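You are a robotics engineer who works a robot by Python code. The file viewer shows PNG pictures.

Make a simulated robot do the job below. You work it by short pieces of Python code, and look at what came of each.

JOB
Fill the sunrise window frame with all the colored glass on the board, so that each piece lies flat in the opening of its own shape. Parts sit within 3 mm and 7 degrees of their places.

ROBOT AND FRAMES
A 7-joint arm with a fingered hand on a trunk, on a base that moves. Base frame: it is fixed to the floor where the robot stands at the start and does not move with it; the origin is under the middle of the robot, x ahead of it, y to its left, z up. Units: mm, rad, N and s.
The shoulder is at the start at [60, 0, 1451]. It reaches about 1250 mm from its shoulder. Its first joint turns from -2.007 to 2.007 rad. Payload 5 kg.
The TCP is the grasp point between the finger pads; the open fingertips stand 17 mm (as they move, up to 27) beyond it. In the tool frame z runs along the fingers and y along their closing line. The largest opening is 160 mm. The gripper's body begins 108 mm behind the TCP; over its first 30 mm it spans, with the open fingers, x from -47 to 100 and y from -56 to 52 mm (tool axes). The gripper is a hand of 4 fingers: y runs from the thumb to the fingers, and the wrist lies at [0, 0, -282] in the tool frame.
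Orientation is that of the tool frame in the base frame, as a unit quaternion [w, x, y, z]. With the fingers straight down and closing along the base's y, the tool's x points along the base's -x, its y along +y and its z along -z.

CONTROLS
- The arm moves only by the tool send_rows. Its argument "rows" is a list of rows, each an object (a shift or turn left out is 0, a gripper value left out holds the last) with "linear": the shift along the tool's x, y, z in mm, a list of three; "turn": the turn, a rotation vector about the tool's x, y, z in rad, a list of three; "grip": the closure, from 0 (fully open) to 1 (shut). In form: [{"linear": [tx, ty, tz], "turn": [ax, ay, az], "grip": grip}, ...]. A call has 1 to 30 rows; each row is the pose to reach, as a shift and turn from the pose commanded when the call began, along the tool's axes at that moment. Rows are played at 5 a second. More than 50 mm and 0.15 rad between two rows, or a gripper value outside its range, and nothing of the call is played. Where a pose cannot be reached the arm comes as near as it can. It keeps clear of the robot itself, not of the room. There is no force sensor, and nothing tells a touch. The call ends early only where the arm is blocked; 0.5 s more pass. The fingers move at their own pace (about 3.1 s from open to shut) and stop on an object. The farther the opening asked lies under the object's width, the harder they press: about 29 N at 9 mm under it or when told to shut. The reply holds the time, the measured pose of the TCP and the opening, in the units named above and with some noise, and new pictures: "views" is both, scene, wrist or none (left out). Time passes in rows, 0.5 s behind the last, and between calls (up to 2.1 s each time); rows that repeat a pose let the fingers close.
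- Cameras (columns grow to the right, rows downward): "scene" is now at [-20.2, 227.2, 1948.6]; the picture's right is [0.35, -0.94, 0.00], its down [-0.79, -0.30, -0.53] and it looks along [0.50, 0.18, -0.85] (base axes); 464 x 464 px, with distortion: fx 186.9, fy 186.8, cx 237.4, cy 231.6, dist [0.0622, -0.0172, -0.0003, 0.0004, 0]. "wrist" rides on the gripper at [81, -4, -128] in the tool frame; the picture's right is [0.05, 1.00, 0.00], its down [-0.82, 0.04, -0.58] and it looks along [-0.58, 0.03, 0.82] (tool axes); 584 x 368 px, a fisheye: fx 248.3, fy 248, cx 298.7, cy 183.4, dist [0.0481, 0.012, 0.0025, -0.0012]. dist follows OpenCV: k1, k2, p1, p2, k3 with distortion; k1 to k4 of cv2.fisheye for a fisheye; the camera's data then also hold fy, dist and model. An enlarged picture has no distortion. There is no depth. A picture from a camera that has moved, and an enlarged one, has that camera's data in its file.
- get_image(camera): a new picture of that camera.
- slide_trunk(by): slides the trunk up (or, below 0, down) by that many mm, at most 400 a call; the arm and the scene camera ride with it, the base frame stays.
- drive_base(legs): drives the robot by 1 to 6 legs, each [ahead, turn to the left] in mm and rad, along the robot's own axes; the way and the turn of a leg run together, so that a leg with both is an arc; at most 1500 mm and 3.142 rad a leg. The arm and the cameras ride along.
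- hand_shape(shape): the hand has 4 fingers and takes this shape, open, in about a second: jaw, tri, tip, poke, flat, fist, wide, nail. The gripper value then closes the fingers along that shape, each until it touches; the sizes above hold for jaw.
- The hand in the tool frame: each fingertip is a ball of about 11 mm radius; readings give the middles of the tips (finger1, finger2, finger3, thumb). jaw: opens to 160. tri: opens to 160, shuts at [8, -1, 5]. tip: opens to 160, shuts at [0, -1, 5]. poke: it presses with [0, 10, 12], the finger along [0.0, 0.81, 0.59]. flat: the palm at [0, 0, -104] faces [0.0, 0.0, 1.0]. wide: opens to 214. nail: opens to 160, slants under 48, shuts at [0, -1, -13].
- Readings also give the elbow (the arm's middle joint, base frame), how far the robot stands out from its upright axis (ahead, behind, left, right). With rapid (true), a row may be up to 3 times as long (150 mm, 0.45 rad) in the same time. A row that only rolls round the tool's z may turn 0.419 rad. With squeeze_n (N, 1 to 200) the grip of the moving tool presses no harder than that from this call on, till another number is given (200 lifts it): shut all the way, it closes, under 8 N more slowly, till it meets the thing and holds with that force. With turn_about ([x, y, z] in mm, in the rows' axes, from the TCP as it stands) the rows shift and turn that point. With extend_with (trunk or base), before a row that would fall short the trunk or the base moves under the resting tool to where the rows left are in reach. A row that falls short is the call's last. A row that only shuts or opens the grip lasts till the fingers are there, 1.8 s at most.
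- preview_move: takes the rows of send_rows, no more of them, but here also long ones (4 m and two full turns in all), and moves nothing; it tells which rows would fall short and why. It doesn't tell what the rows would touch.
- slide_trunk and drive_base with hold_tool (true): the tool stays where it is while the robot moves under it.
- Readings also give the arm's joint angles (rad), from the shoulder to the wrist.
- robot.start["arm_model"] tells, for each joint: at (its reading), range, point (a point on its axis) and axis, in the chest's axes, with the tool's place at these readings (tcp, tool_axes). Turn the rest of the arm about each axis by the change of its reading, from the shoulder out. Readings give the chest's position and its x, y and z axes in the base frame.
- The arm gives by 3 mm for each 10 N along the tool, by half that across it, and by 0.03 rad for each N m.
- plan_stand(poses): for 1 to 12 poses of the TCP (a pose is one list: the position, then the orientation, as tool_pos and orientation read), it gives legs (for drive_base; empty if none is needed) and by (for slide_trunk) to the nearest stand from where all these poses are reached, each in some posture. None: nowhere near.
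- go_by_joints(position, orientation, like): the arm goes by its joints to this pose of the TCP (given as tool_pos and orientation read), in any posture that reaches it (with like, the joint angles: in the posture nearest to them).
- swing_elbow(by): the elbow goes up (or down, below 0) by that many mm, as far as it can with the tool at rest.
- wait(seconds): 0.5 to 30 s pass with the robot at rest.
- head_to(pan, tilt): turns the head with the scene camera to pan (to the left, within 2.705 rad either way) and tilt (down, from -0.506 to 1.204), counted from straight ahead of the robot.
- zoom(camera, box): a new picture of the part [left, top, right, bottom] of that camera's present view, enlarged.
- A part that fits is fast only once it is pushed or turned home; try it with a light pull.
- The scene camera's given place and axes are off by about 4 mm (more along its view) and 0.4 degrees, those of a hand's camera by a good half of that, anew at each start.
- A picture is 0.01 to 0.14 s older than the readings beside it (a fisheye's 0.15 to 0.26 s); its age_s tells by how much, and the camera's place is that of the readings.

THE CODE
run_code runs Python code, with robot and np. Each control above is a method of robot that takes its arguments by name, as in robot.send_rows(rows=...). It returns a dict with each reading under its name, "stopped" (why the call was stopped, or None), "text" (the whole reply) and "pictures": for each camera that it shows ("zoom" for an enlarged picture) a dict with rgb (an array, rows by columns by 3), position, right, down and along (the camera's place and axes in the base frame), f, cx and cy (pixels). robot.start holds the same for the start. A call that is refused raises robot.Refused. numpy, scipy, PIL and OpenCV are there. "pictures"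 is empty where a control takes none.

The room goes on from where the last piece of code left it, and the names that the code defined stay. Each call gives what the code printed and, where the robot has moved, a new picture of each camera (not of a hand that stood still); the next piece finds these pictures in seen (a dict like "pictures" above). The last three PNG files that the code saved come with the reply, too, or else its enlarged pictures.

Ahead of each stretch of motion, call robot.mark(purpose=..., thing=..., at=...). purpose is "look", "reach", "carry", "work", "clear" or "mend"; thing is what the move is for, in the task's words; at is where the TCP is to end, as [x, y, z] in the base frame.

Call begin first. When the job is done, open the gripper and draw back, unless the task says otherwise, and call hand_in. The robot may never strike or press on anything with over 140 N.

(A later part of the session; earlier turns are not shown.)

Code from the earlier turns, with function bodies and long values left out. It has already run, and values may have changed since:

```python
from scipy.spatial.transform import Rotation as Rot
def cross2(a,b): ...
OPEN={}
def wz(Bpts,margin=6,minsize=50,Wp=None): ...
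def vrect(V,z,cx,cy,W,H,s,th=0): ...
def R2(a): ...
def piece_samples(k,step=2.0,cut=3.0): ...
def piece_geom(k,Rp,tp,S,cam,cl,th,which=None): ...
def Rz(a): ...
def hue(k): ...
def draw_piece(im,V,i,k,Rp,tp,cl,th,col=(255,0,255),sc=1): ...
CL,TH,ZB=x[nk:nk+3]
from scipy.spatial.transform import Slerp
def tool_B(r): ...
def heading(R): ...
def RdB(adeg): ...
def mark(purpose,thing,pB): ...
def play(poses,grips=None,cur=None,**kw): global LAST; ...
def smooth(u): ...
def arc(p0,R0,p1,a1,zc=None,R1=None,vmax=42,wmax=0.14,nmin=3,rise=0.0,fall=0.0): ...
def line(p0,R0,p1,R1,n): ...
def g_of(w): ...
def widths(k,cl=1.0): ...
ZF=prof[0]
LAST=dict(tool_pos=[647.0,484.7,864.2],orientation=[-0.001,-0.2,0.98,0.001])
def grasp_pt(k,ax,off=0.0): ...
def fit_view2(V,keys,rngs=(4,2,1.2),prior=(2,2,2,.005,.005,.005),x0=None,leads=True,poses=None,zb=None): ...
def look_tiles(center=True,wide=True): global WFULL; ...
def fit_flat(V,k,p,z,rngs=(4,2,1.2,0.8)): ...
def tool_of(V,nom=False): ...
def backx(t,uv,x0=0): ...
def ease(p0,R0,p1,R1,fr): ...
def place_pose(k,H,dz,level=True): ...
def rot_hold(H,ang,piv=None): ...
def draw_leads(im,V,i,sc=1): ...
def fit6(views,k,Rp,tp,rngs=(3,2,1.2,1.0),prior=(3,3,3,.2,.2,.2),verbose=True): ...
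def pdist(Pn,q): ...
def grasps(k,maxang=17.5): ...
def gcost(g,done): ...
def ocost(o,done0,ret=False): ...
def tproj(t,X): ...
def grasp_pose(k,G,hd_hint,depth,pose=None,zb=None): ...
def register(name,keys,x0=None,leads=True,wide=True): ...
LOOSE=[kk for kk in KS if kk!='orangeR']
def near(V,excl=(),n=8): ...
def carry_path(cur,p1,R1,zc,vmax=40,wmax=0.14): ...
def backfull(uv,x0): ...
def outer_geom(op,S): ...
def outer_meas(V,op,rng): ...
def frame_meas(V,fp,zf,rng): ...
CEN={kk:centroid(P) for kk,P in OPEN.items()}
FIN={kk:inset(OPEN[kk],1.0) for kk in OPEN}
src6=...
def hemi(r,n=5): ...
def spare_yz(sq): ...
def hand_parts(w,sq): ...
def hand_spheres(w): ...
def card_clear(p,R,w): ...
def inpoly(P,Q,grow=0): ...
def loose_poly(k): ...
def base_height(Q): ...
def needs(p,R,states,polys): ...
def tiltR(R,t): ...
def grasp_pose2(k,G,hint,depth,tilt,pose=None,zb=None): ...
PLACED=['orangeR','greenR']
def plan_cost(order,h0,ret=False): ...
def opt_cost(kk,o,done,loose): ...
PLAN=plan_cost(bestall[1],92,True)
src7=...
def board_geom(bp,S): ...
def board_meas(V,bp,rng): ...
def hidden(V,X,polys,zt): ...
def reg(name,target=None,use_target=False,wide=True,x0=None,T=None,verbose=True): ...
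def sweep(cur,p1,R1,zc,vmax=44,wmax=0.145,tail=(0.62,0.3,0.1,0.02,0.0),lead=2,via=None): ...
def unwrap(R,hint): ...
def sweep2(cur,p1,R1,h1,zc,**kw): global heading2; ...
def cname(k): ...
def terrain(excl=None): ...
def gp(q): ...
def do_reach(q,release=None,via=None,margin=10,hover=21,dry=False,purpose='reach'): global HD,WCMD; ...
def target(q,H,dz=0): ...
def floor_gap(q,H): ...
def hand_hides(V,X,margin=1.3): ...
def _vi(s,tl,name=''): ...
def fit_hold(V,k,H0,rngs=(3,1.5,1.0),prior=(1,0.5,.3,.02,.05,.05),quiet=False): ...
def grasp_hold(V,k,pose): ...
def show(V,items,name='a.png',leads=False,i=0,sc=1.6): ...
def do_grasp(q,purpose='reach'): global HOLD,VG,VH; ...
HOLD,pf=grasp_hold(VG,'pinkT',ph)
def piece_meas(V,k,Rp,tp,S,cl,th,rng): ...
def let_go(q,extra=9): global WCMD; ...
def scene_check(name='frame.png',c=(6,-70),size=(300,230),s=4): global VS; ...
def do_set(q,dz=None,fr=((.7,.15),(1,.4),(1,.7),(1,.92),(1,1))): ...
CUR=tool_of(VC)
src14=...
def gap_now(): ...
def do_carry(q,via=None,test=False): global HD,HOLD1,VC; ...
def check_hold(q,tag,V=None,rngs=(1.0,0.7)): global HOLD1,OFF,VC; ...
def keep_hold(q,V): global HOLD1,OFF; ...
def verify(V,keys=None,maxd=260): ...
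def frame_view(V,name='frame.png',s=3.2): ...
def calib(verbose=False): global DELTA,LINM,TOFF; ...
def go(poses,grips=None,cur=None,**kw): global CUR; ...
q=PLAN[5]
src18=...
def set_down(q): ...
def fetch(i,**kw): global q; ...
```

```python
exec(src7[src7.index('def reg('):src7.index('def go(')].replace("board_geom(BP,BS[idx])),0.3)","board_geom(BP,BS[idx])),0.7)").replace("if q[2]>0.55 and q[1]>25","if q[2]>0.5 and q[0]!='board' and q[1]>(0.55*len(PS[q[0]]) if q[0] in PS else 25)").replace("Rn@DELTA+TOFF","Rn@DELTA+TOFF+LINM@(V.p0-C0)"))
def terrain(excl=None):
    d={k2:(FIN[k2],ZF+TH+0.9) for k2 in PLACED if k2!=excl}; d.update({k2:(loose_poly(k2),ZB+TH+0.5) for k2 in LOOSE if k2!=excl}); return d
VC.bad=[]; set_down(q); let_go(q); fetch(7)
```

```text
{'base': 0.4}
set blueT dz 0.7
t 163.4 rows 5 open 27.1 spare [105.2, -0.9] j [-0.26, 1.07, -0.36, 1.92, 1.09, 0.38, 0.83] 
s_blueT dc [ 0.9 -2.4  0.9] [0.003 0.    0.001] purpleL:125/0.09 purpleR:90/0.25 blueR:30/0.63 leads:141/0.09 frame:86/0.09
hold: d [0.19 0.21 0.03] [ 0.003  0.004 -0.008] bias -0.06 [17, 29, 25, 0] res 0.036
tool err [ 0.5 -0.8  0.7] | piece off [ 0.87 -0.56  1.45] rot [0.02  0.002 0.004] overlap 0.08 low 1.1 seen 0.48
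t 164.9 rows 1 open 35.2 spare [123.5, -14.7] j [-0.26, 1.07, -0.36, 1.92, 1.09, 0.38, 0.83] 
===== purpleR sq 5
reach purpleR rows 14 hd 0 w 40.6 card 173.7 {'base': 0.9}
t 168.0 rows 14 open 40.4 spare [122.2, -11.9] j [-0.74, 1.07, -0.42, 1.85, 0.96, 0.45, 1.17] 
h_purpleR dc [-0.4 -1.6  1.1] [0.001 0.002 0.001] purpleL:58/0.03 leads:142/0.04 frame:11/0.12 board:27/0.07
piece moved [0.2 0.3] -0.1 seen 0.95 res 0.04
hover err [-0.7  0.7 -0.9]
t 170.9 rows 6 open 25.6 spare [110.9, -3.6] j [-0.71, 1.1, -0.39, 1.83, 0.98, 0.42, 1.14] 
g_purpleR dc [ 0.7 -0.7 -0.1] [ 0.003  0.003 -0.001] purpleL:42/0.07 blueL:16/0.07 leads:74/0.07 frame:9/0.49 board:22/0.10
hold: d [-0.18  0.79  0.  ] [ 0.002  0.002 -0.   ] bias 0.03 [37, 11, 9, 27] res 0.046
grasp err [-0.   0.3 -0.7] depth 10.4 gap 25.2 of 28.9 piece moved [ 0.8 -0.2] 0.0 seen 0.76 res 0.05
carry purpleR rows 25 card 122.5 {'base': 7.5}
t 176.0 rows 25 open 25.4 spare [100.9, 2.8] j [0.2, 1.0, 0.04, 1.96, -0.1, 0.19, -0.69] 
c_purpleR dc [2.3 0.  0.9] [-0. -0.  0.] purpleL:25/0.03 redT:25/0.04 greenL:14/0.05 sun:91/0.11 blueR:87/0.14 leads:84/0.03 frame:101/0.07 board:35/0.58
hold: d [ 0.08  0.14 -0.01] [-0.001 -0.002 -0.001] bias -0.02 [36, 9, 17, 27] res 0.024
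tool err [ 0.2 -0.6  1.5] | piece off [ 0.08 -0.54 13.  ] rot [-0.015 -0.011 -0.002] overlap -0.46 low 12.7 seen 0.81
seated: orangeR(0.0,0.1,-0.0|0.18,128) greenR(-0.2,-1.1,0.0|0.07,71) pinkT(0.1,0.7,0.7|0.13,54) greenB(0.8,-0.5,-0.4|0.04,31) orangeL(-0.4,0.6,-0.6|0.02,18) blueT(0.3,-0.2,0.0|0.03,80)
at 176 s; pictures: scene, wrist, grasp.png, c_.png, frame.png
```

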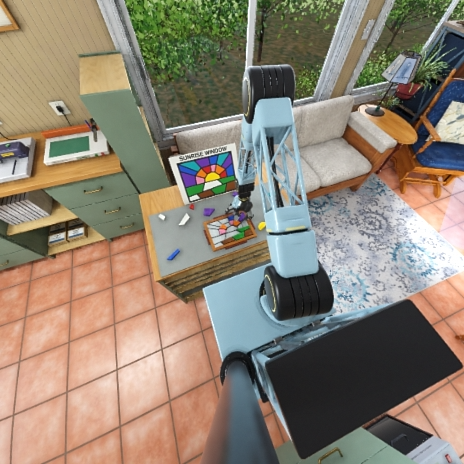

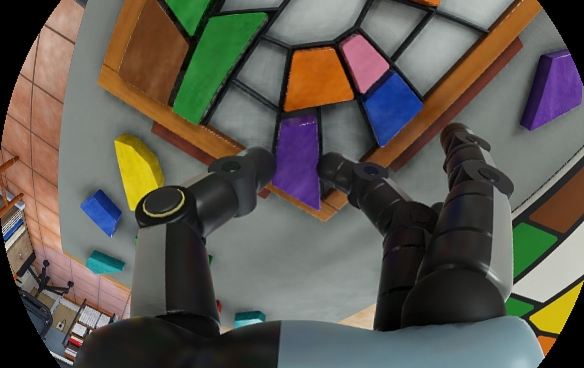

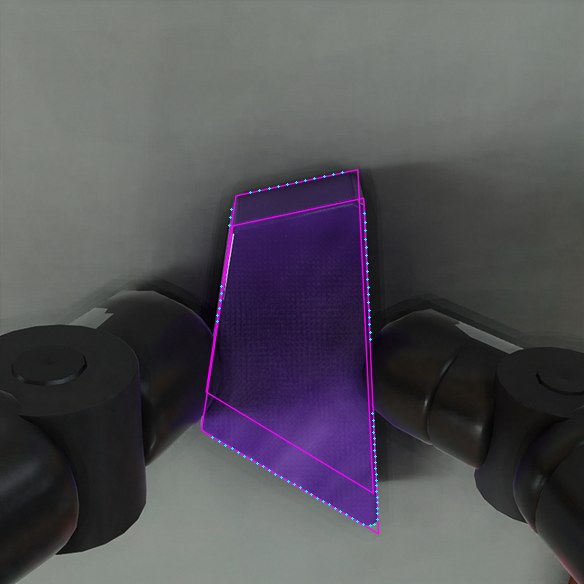

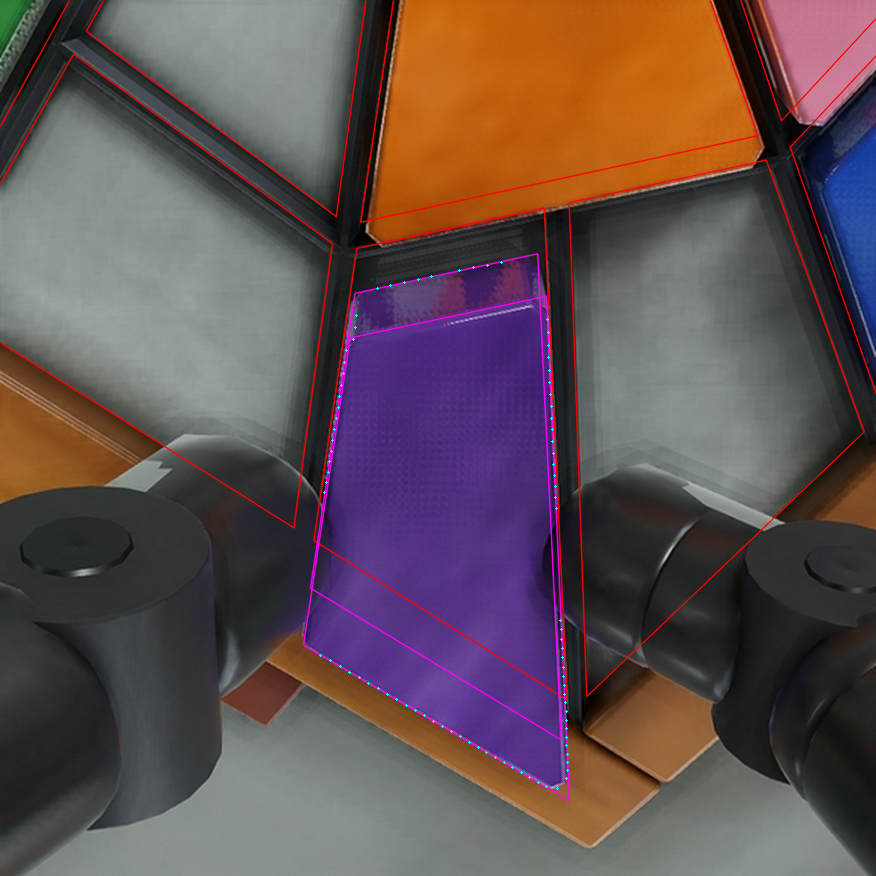

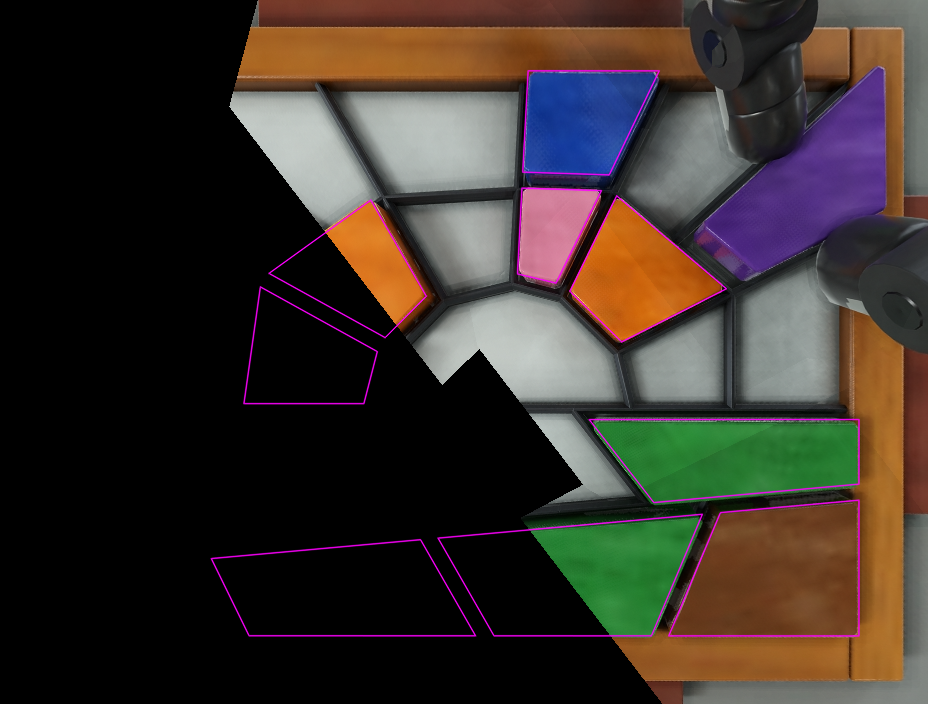

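```python
def preview(i):
    qq=PLAN[i]; pG,Rg,hd,wo=gp(qq); f=lambda d:{a:round(b,1) for a,b in d.items() if b>0}
    T_=terrain(qq['k']); 
    if q['k'] not in PLACED and q is not qq: T_[q['k']]=(FIN[q['k']],ZF+TH+.9)
    print(qq['k'],'pick open',f(needs(pG,Rg,[(wo+10,0)],T_)),'squeezed',f(needs(pG,Rg,[(wo-4,qq['sq']*.8)],T_)),'card',round(card_clear(pG,Rg,wo+10)))
preview(8)
set_down(q); let_go(q); fetch(8)
```

```text
sun pick open {'base': 1.0} squeezed {'base': 0.8} card 209
{'base': 7.5}
set purpleR dz 7.8
t 177.1 rows 5 open 25.5 spare [100.9, 2.8] j [0.2, 1.0, 0.04, 1.96, -0.1, 0.18, -0.69] 
s_purpleR dc [ 0.4 -1.  -0.1] [0.003 0.    0.002] purpleL:14/0.03 redT:21/0.06 greenL:24/0.05 sun:89/0.11 blueR:93/0.14 leads:80/0.07 frame:101/0.07 board:31/0.65
hold: d [-0.14  0.07 -0.04] [-0.005 -0.005 -0.005] bias 0.03 [35, 11, 17, 27] res 0.025
tool err [ 0.5 -0.4 -0.2] | piece off [ 0.7  -0.23  7.68] rot [-0.009 -0.014  0.002] overlap -0.28 low 7.3 seen 0.82
t 178.4 rows 1 open 36.5 spare [100.9, 2.8] j [0.2, 1.0, 0.04, 1.96, -0.1, 0.18, -0.69] 
===== sun sq 6
reach sun rows 11 hd 122 w 45.0 card 123.7 {'base': 1.0}
t 181.0 rows 11 open 42.7 spare [122.9, -11.4] j [0.44, 0.96, 0.05, 2.12, -0.2, 0.06, -0.79] 
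h_sun dc [2.1 0.6 0.7] [0.001 0.    0.001] redT:124/0.15 greenL:154/0.06 tealR:26/0.07 blueR:22/0.15 purpleT:27/0.05 leads:37/0.04 frame:59/0.06 board:43/0.04
piece moved [-0.1 -0.1] 0.2 seen 1.0 res 0.09
hover err [ 0.9  0.8 -0.2]
t 183.8 rows 6 open 29.9 spare [109.5, -3.3] j [0.44, 1.0, 0.05, 2.1, -0.2, 0.04, -0.79] 
g_sun dc [-0.6 -0.2 -0.9] [ 0.001 -0.001  0.001] redT:84/0.07 greenL:154/0.08 tealR:9/0.10 blueR:33/0.17 purpleT:29/0.20 leads:32/0.03 frame:34/0.07 board:35/0.10
hold: d [-0.21 -4.11  0.  ] [ 0.001  0.001 -0.006] bias 0.1 [37, 7, 14, 6, 4, 11, 8] res 0.047
grasp err [-0.4 -2.1 -0.5] depth 10.2 gap 30.7 of 35.0 piece moved [ 2.4 -3.4] 0.4 seen 0.81 res 0.05
carry sun rows 14 card 156.2 {'base': 2.7}
t 187.1 rows 14 open 30.2 spare [94.9, 4.7] j [0.02, 0.97, 0.01, 2.09, 0.2, 0.08, -0.32] 
c_sun dc [ 1.6 -1.  -0.1] [-0.001  0.003 -0.   ] purpleL:78/0.04 leads:191/0.03 frame:119/0.07 board:7/0.17
hold: d [-0.1   1.15 -0.01] [0.01  0.008 0.006] bias 0.1 [38, 7, 14, 6, 4, 11, 8] res 0.043
tool err [-0.   2.9  0.9] | piece off [-0.31  4.03 12.3 ] rot [-0.023  0.015 -0.007] overlap 3.09 low 11.7 seen 0.82
seated: orangeR(1.1,0.1,0.9|0.08,88) greenR(0.5,-0.7,-0.1|0.04,40) pinkT(1.3,0.0,0.4|0.05,37) pinkL(1.3,-0.6,-0.0|0.24,105) brownL(-1.1,1.1,0.6|0.13,35) greenB(-0.0,-0.2,-0.5|0.01,21) orangeL(0.5,0.9,-0.4|0.07,100) blueT(1.0,-0.5,-0.5|0.02,28) purpleR(1.3,1.0,-0.0|0.02,52)
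at 187 s; pictures: scene, wrist, grasp.png, c_.png, frame.png
```

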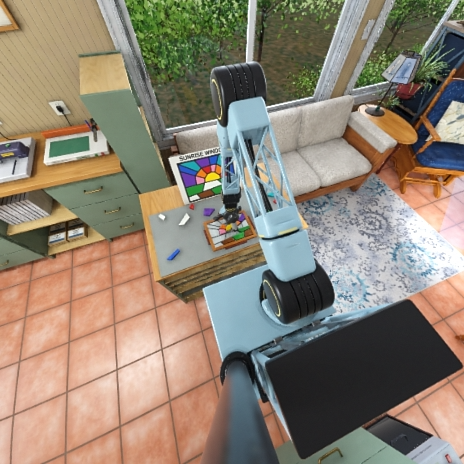

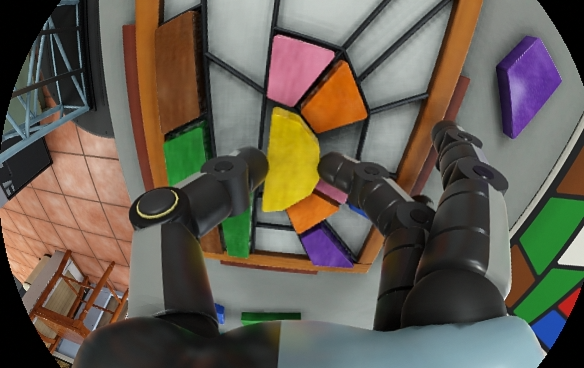

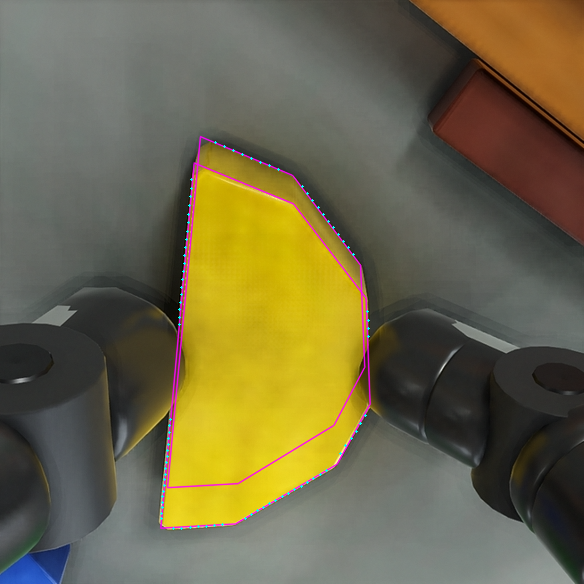

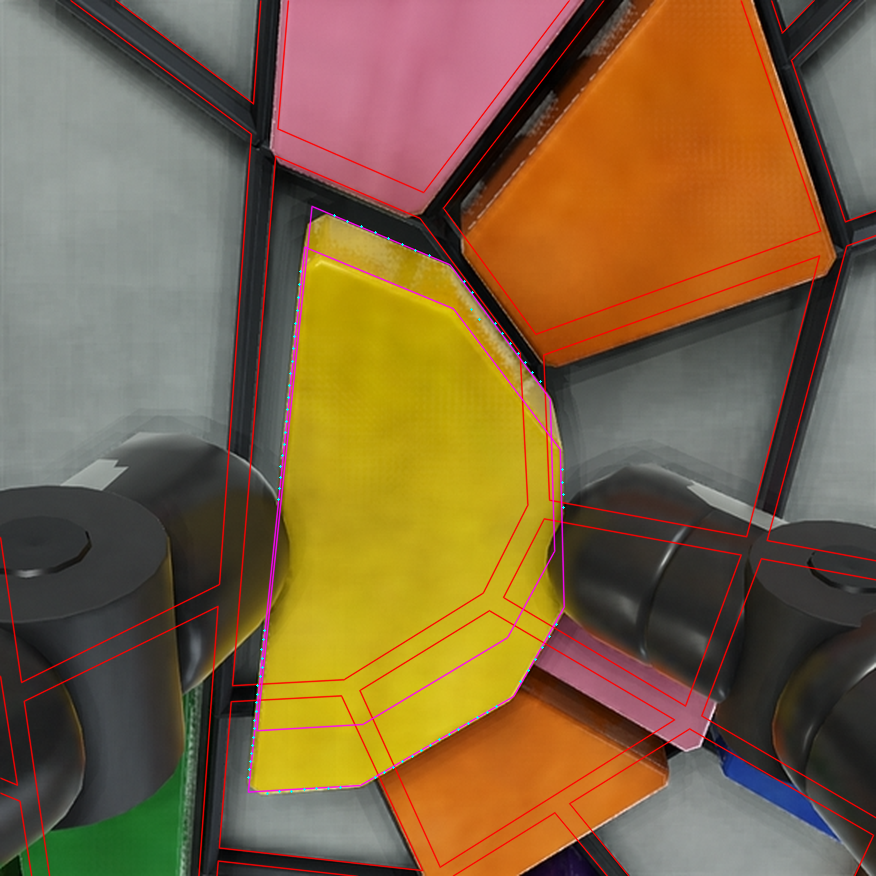

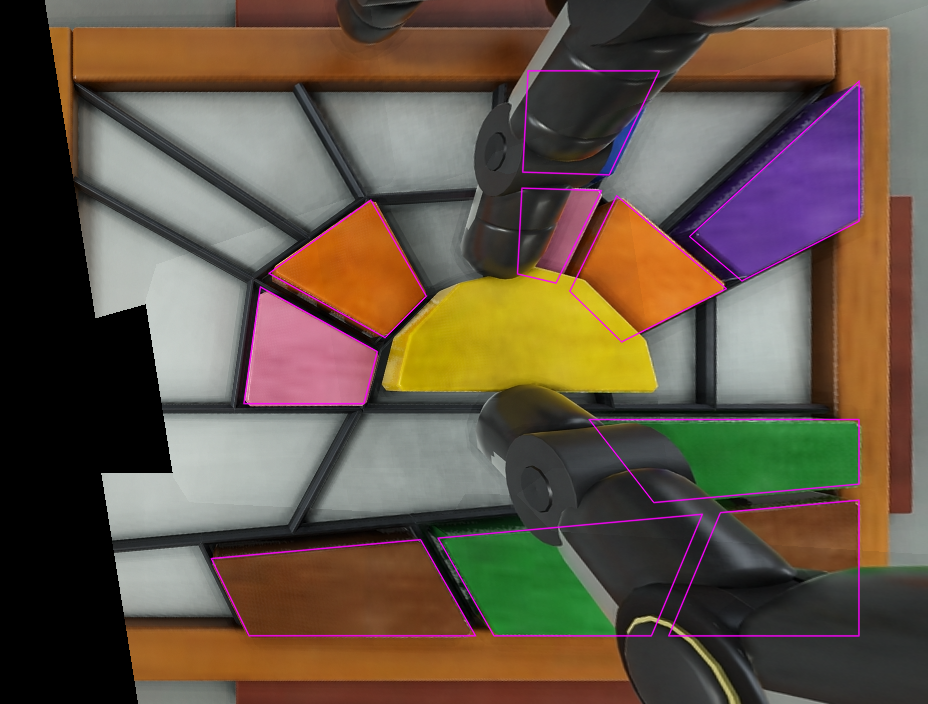

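```python
DEPTH=9.4; TILT=0.012
do_set(q,7.5,fr=((.6,.0),(.95,.3),(1,.8),(1,1))); set_down(q)
```

```text
set sun dz 7.5
t 188.4 rows 4 open 30.2 spare [94.9, 4.7] j [0.0, 0.98, 0.0, 2.09, 0.19, 0.08, -0.32] 
s_sun dc [ 0.1 -0.1 -0.3] [-0.001  0.001 -0.   ] purpleL:67/0.03 leads:179/0.03 frame:111/0.07 board:8/0.49
hold: d [-0.09 -0.04 -0.01] [0.004 0.005 0.001] bias 0.11 [38, 7, 14, 6, 4, 11, 8] res 0.078
tool err [-1.3 -1.3 -0.1] | piece off [-1.23 -1.31  7.39] rot [-0.031  0.009  0.   ] overlap 0.3 low 6.7 seen 0.82
{'base': 2.7}
set sun dz 3.0
t 189.4 rows 5 open 30.0 spare [94.9, 4.7] j [0.0, 0.98, 0.0, 2.08, 0.19, 0.07, -0.32] 
s_sun dc [ 0.9 -0.1 -0.3] [ 0.001 -0.001  0.001] purpleL:63/0.02 leads:203/0.03 frame:109/0.06 board:8/0.80
hold: d [-0.85 -0.06 -0.17] [ 0.01  -0.019  0.001] bias 0.24 [38, 7, 14, 6, 3, 0, 0] res 0.06
tool err [0.8 0.5 1.2] | piece off [1.87 0.46 4.35] rot [-0.038 -0.012 -0.001] overlap 0.91 low 3.5 seen 0.64
correcting
set sun dz 4.6
t 190.4 rows 2 open 30.0 spare [94.9, 4.7] j [0.0, 0.98, 0.0, 2.08, 0.19, 0.08, -0.32] 
s_sun dc [ 1.3 -0.3 -0.6] [ 0.002 -0.001  0.001] purpleL:62/0.03 leads:197/0.03 frame:109/0.07 board:8/0.82
hold: d [0.9  0.06 0.12] [-0.002  0.012 -0.   ] bias 0.14 [39, 7, 14, 6, 4, 0, 0] res 0.078
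tool err [ 0.7 -0.8 -0.5] | piece off [-0.31 -0.86  4.03] rot [-0.042  0.002 -0.001] overlap -0.1 low 3.1 seen 0.65
at 190 s; pictures: scene, wrist, s_.png
```

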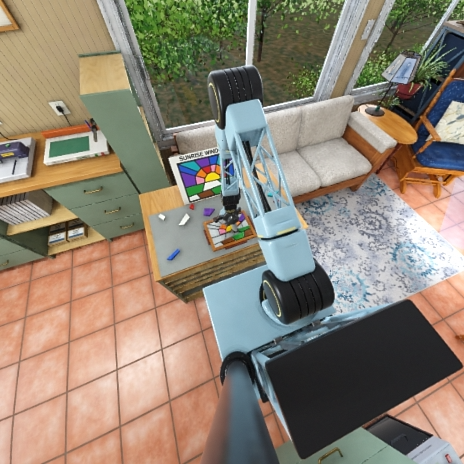

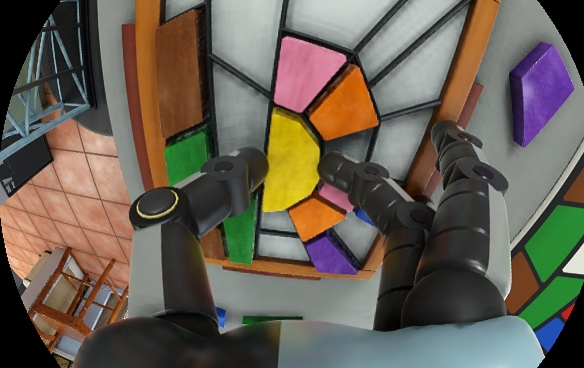

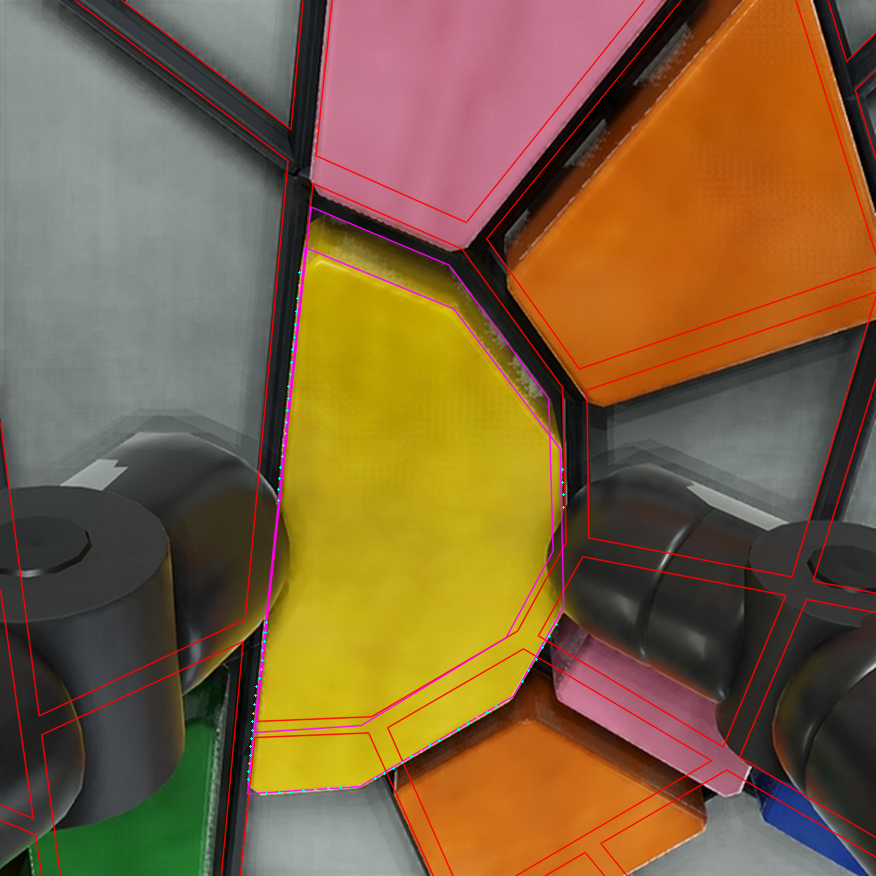

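```python
src19=r'''
def check_hold(q,tag,V=None,rngs=(1.2,0.8)):
    global HOLD1,VC,OFF
    k=q['k']; VC=V=V or reg(tag+k); pt,Rt=tool_of(V)
    ref=HOLD if tag=='c_' else HOLDC[0]
    H=fit_hold(V,k,ref,rngs=(2.0,1.0,0.8) if (tag=='c_' and k[:5] not in ('brown','white')) else rngs,prior=(0.7,0.7,.2,.015,.03,.03) if tag=='c_' else (0.1,0.5,.1,.004,.004,.01))
    if H is None: show(V,[(k,Rt@ref[0],pt+Rt@ref[1])],tag+'.png',leads=True); raise AssertionError('piece not seen in the hand')
    if tag=='c_': HOLDC[0]=H
    else: H=(ref[0],ref[1]+[0,V.hold_q[2][1],0])
    HOLD1=H; Rp=Rt@HOLD1[0]; tp=pt+Rt@HOLD1[1]; OFF=(tp-np.r_[CEN[k],ZF],Rot.from_matrix(Rp).as_rotvec())
    P=FIN[k]-CEN[k]; Xc=np.c_[P,0*P[:,0]]@Rp.T+tp
    E=np.roll(OPEN[k],-1,0)-OPEN[k]; E/=np.linalg.norm(E,axis=1,keepdims=True)
    V.over=float((-cross2(E[None],Xc[:,None,:2]-OPEN[k][None])).max()); V.low=Xc[:,2].min()-ZF
    print('tool err',np.round(pt-CUR[0],1),'| piece off',np.round(OFF[0],2),'rot',np.round(OFF[1],3),'overlap',round(V.over,2),'low',round(V.low,1),'seen',round(V.hold_q[0],2))
    show(V,[(k,Rp,tp)],tag+'.png',leads=True,sc=1.5)
HOLDC=[None]
def do_set(q,dz=None,fr=((.7,.15),(1,.45),(1,.82),(1,.97),(1,1)),gain=0.82):
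    k=q['k']; d,nd=floor_gap(q,HOLD1); dz=d+0.3 if dz is None else dz; cur=tool_of(VC); pP,RP=target(q,HOLD1,dz)
    pP[:2]+=(1-gain)*OFF[0][:2]
    path=[(np.r_[(cur[0]+(pP-cur[0])*f)[:2],cur[0][2]+(pP-cur[0])[2]*fz],Slerp([0,1],Rot.from_matrix([cur[1],RP]))(f).as_matrix()) for f,fz in fr]
    print('set',k,'dz',round(dz,1)); go(path,cur=cur); check_hold(q,'s_'); q['dz']=dz
'''
exec(src19)
let_go(q)
PLAN[9].update(gi=0,hk=71.,hp=223.,sq=6,test=True,depth=9.7); preview(9); fetch(9)
```

```text
t 191.6 rows 1 open 36.8 spare [94.9, 4.7] j [0.0, 0.98, 0.0, 2.08, 0.19, 0.08, -0.32] 
tealL pick open {'base': 0.7} squeezed {'base': 0.6} card 165
===== tealL sq 6
reach tealL rows 17 hd 71 w 44.4 card 83.6 {'base': 0.7}
t 195.9 rows 17 open 42.5 spare [122.9, -13.6] j [0.4, 1.19, -0.16, 1.37, 0.28, 0.6, -0.38] 
h_tealL dc [ 3.1 -1.6  1.5] [ 0.     0.004 -0.001] redT:39/0.12 greenL:156/0.04 tealR:114/0.05 blueR:32/0.06 board:51/0.36
piece moved [0.8 0.1] -0.1 seen 0.98 res 0.05
hover err [ 1.7 -1.8 -1.8]
t 198.4 rows 6 open 28.8 spare [106.6, -0.3] j [0.4, 1.22, -0.15, 1.35, 0.28, 0.58, -0.38] 
g_tealL dc [2.3 0.6 0. ] [ 0.002  0.005 -0.004] redT:30/0.12 greenL:126/0.04 tealR:74/0.03 board:39/0.41
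hold: d [-0.35  1.87 -0.  ] [0.001 0.001 0.001] bias -0.05 [43, 9, 21, 42] res 0.043
grasp err [-0.9  2.2  0.6] depth 9.1 gap 29.0 of 34.4 piece moved [0.9 1.7] -0.1 seen 0.86 res 0.04
carry tealL rows 28 card 55.0 {'base': 6.2}
t 199.5 rows 3 open 28.8 spare [105.0, 0.6] j [0.4, 1.2, -0.15, 1.37, 0.28, 0.58, -0.38] 
t 204.7 rows 25 open 28.8 spare [105.0, 0.6] j [0.05, 1.02, 0.21, 1.93, -0.67, 0.26, -1.62] 
c_tealL dc [ 0.2  1.6 -0.6] [-0.    -0.002 -0.001] redR:119/0.13 purpleL:94/0.07 blueL:73/0.19 purpleT:12/0.13 leads:112/0.02 frame:93/0.11
hold: d [-0.15  0.03 -0.04] [0.001 0.013 0.001] bias -0.06 [42, 9, 21, 42] res 0.065
tool err [-1.2 -1.5 -2. ] | piece off [-1.07 -1.54  9.45] rot [ 0.    -0.031 -0.003] overlap 0.98 low 7.9 seen 0.86
seated: orangeR(0.7,0.2,0.1|0.04,42) pinkT(1.5,0.8,-0.0|0.03,61) pinkL(-0.1,-1.0,0.3|0.07,83) brownL(-0.7,-0.3,0.3|0.03,13) orangeL(-0.2,0.4,-0.6|0.02,91) blueT(1.0,-0.1,-0.1|0.02,85) sun(-0.8,0.8,1.2|0.07,57)
at 205 s; pictures: scene, wrist, grasp.png, c_.png, frame.png
```

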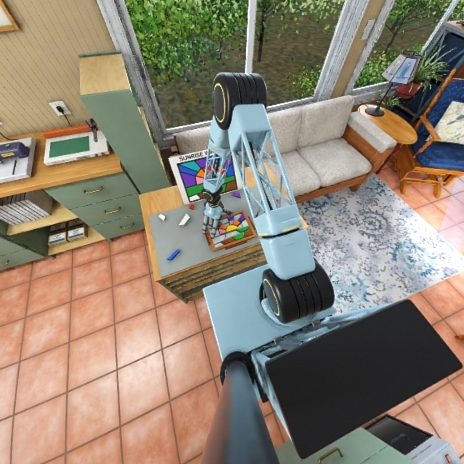

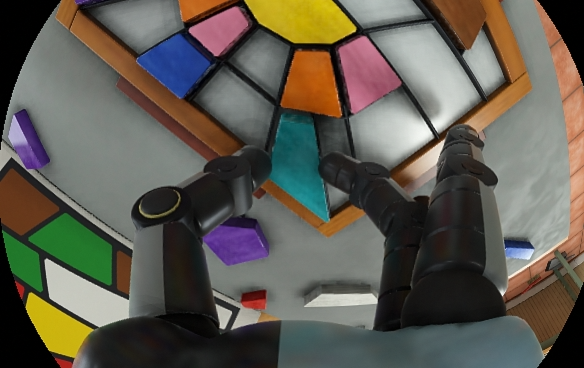

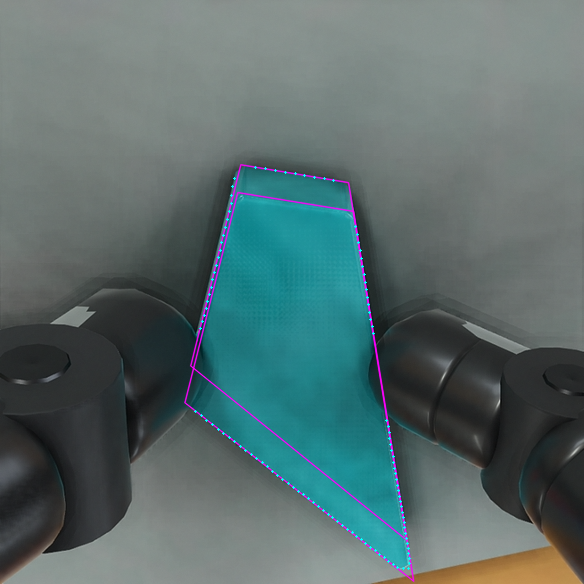

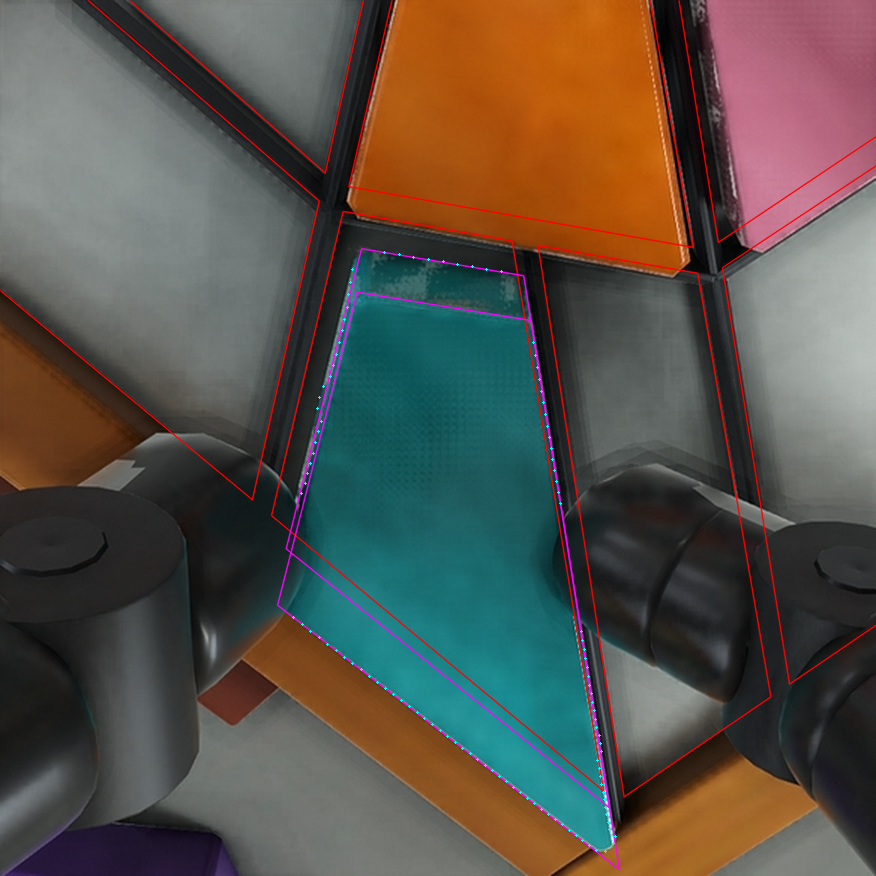

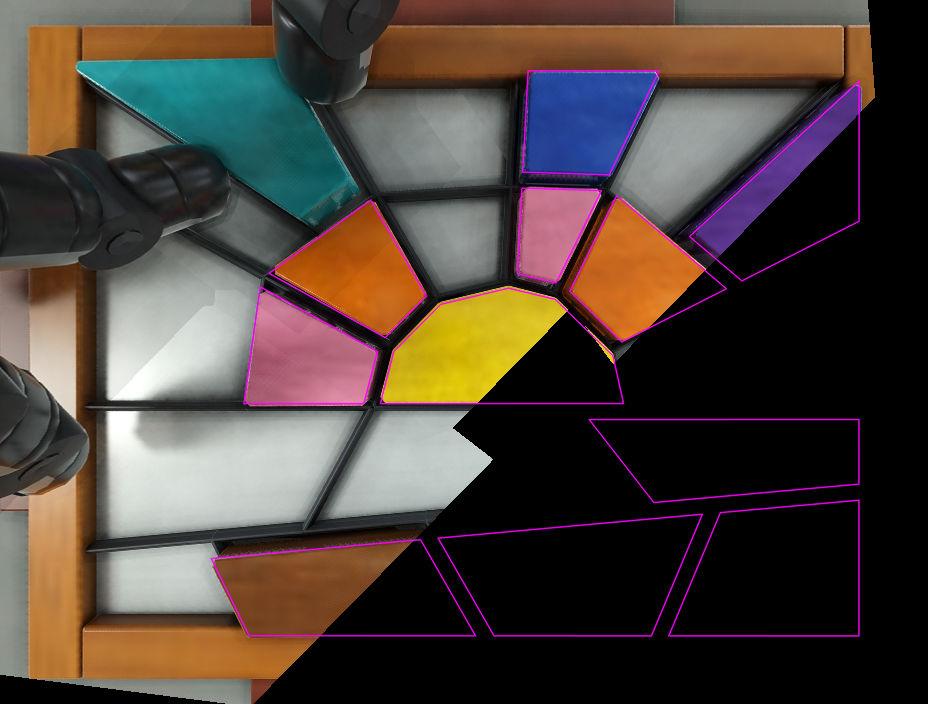

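```python
print(q['k'])
set_down(q); let_go(q); preview(10)
```

```text
tealL
{'base': 6.2}
set tealL dz 6.5
t 205.7 rows 5 open 28.9 spare [105.0, 0.6] j [0.07, 1.03, 0.22, 1.92, -0.67, 0.26, -1.64] 
s_tealL dc [-0.5  0.6  0.2] [-0.001 -0.001  0.001] redR:119/0.14 purpleL:98/0.04 leads:101/0.02 frame:86/0.11
hold: d [ 0.   -0.01 -0.  ] [ 0.     0.    -0.003] bias -0.0 [42, 0, 0, 42] res 0.013
tool err [0.9 0.2 0.4] | piece off [ 0.65 -0.26  6.93] rot [-0.004 -0.02   0.005] overlap -0.39 low 5.8 seen 0.63
t 207.2 rows 1 open 39.9 spare [105.6, 0.4] j [0.07, 1.03, 0.22, 1.92, -0.67, 0.26, -1.64] 
blueR pick open {'base': 0.4} squeezed {'base': 0.3} card 274
at 207 s; pictures: scene, wrist, s_.png
```

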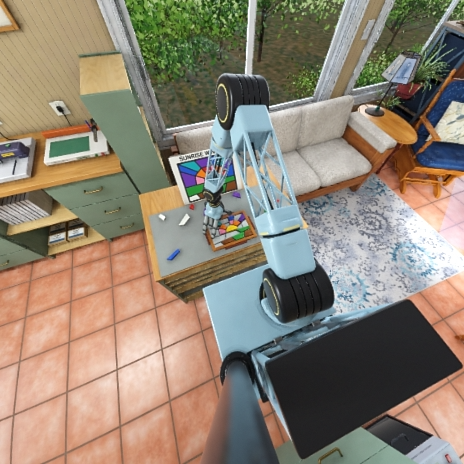

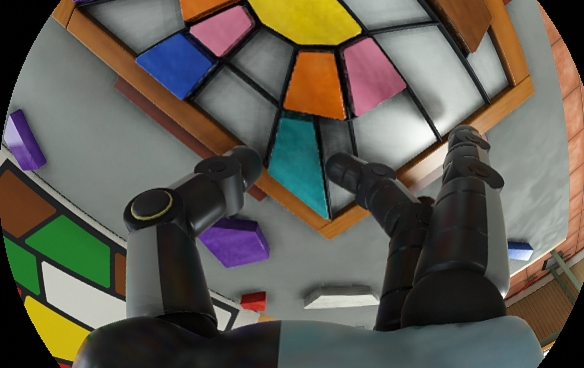

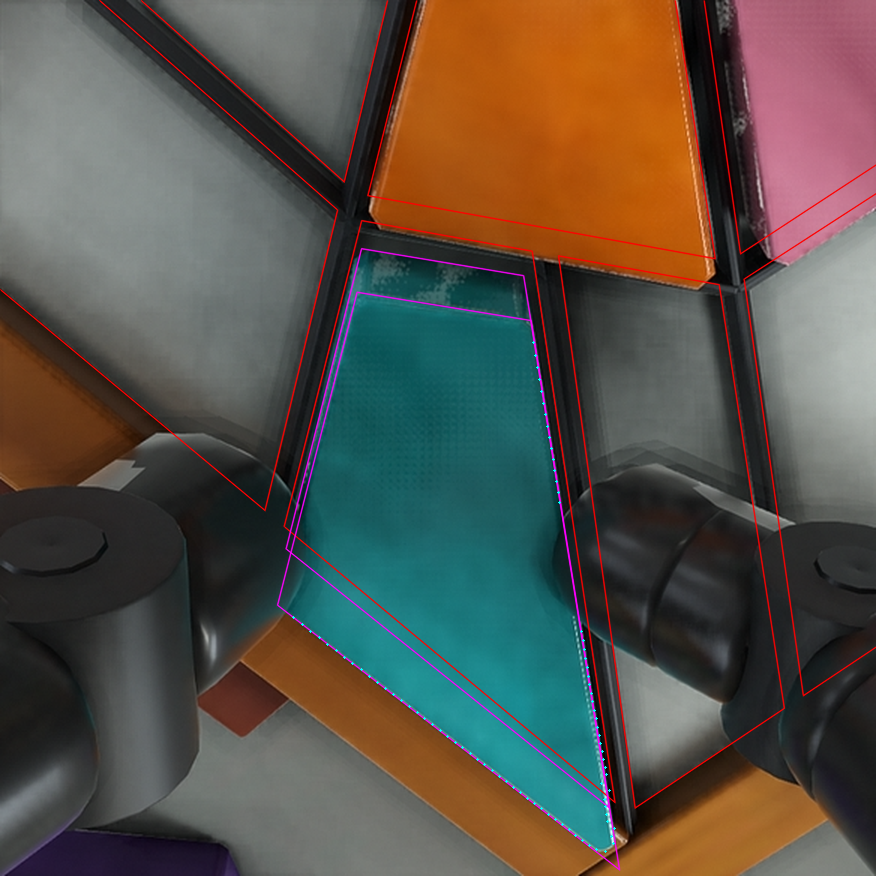

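```python
fetch(10)
```

```text
===== blueR sq 5
reach blueR rows 16 hd 152 w 44.4 card 178.6 {'base': 0.4}
t 210.6 rows 16 open 43.9 spare [123.5, -12.7] j [0.65, 0.98, 0.09, 2.08, -0.4, 0.11, -1.29] 
h_blueR dc [-0.5  0.3  1.3] [-0.    -0.001 -0.   ] redT:124/0.13 greenL:156/0.05 leads:20/0.09 board:26/0.08
piece moved [0.1 0.1] -0.0 seen 1.0 res 0.07
hover err [1.8 2.2 0. ]
t 213.4 rows 6 open 31.6 spare [111.7, -4.4] j [0.62, 1.02, 0.07, 2.06, -0.4, 0.08, -1.27] 
g_blueR dc [0.1 1.  0.1] [-0.002  0.001  0.002] redT:124/0.15 greenL:156/0.03 tealR:16/0.07 leads:8/0.02 board:16/0.28
hold: d [-0.19 -1.48  0.  ] [-0.002  0.002  0.002] bias 0.0 [23, 11, 20, 19] res 0.071
grasp err [ 0.3 -0.8 -1.5] depth 10.9 gap 30.1 of 34.4 piece moved [ 1.4 -0.5] -0.1 seen 0.77 res 0.07
carry blueR rows 14 card 248.9 {'base': 8.0, 'orangeR': 4.1, 'sun': 2.7}
t 216.4 rows 14 open 31.6 spare [102.0, 1.8] j [0.26, 0.98, 0.09, 2.06, -0.42, 0.12, -1.37] 
c_blueR dc [ 0.5 -0.2  0.1] [ 0.002 -0.002 -0.   ] redT:121/0.31 greenL:156/0.09 purpleT:107/0.14 leads:155/0.03 frame:103/0.11
hold: d [-0.1  -0.04 -0.01] [-0.01   0.004 -0.002] bias 0.03 [23, 11, 20, 19] res 0.026
tool err [-0.   1.3  1.2] | piece off [-0.1   1.35 13.18] rot [-0.002  0.003  0.002] overlap 0.3 low 13.1 seen 0.77
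seated: greenR(-0.1,-0.5,-0.2|0.05,85) pinkL(-0.2,0.0,0.2|0.01,25) brownR(-0.7,0.5,-0.4|0.12,78) brownL(-13.8,-1.2,-1.2|0.17,38) greenB(0.2,0.3,-0.3|0.14,107) blueT(0.5,0.2,-0.0|0.01,51) purpleR(0.5,1.8,0.2|0.07,72) sun(-0.4,1.1,0.4|0.09,34)
at 216 s; pictures: scene, wrist, grasp.png, c_.png, frame.png
```

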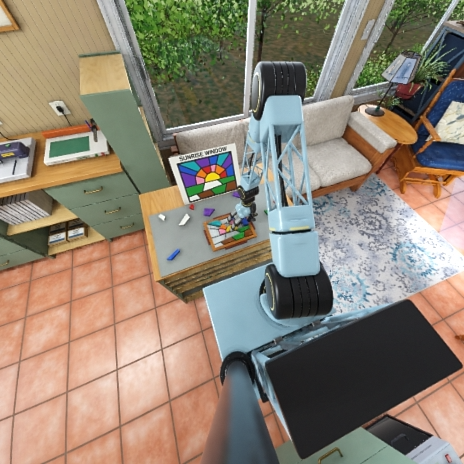

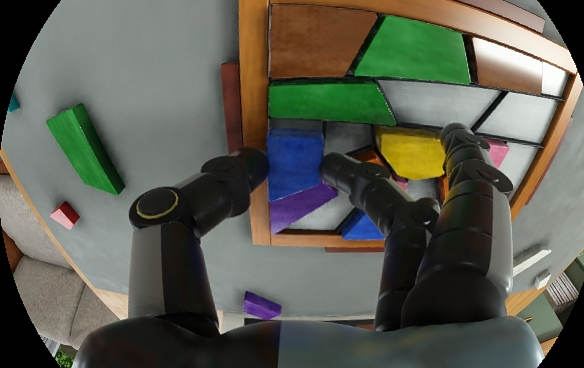

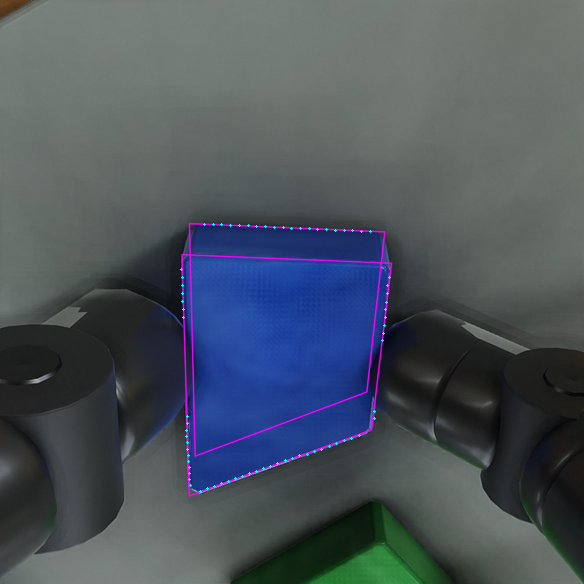

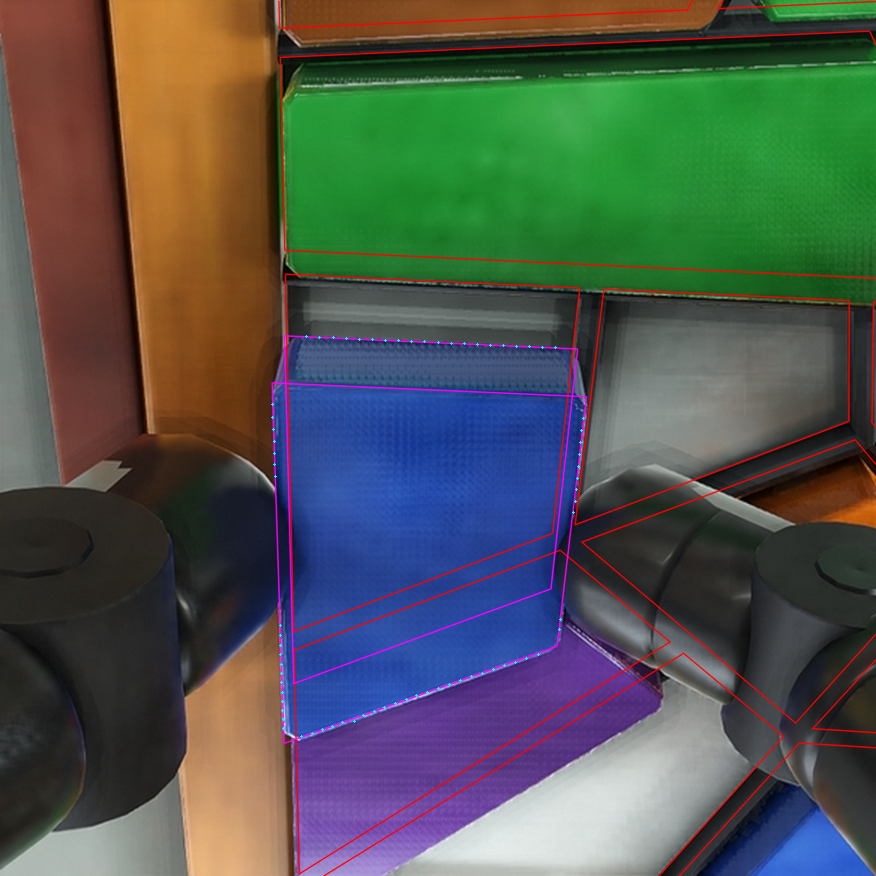

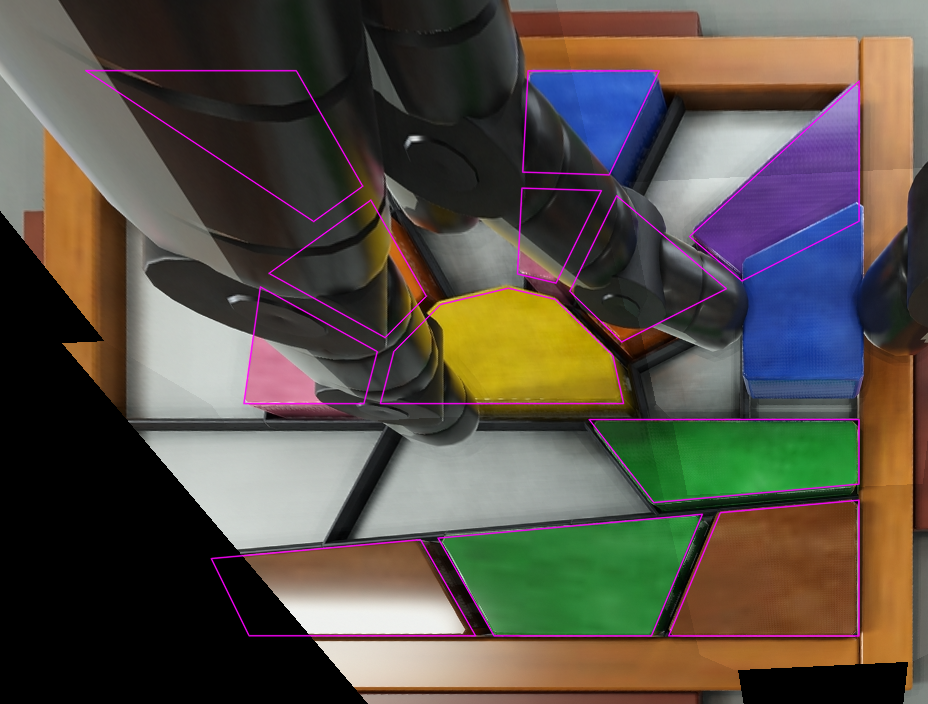

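```python
set_down(q); let_go(q); preview(11)
import inspect
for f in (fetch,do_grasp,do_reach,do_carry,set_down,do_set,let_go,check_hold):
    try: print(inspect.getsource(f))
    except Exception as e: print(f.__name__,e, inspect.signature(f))
```

```text
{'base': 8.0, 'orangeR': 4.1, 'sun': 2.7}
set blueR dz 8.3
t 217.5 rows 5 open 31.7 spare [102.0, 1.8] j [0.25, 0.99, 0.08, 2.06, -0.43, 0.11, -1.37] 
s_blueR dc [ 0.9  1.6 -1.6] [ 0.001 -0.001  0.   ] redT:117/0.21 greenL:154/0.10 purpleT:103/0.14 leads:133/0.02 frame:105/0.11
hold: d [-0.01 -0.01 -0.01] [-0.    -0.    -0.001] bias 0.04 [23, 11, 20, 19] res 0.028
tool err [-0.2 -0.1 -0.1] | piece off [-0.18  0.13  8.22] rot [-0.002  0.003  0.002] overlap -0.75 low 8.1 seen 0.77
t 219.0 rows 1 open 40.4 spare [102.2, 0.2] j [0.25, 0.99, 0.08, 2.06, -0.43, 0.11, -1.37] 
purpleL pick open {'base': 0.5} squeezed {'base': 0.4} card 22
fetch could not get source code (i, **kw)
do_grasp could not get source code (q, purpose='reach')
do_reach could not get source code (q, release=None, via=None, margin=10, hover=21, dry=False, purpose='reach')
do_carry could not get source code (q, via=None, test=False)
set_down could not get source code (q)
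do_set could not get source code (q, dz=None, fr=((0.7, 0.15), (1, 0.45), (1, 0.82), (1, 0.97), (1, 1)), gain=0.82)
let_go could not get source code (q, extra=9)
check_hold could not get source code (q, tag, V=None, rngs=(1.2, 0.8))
at 219 s; pictures: scene, wrist, s_.png
```

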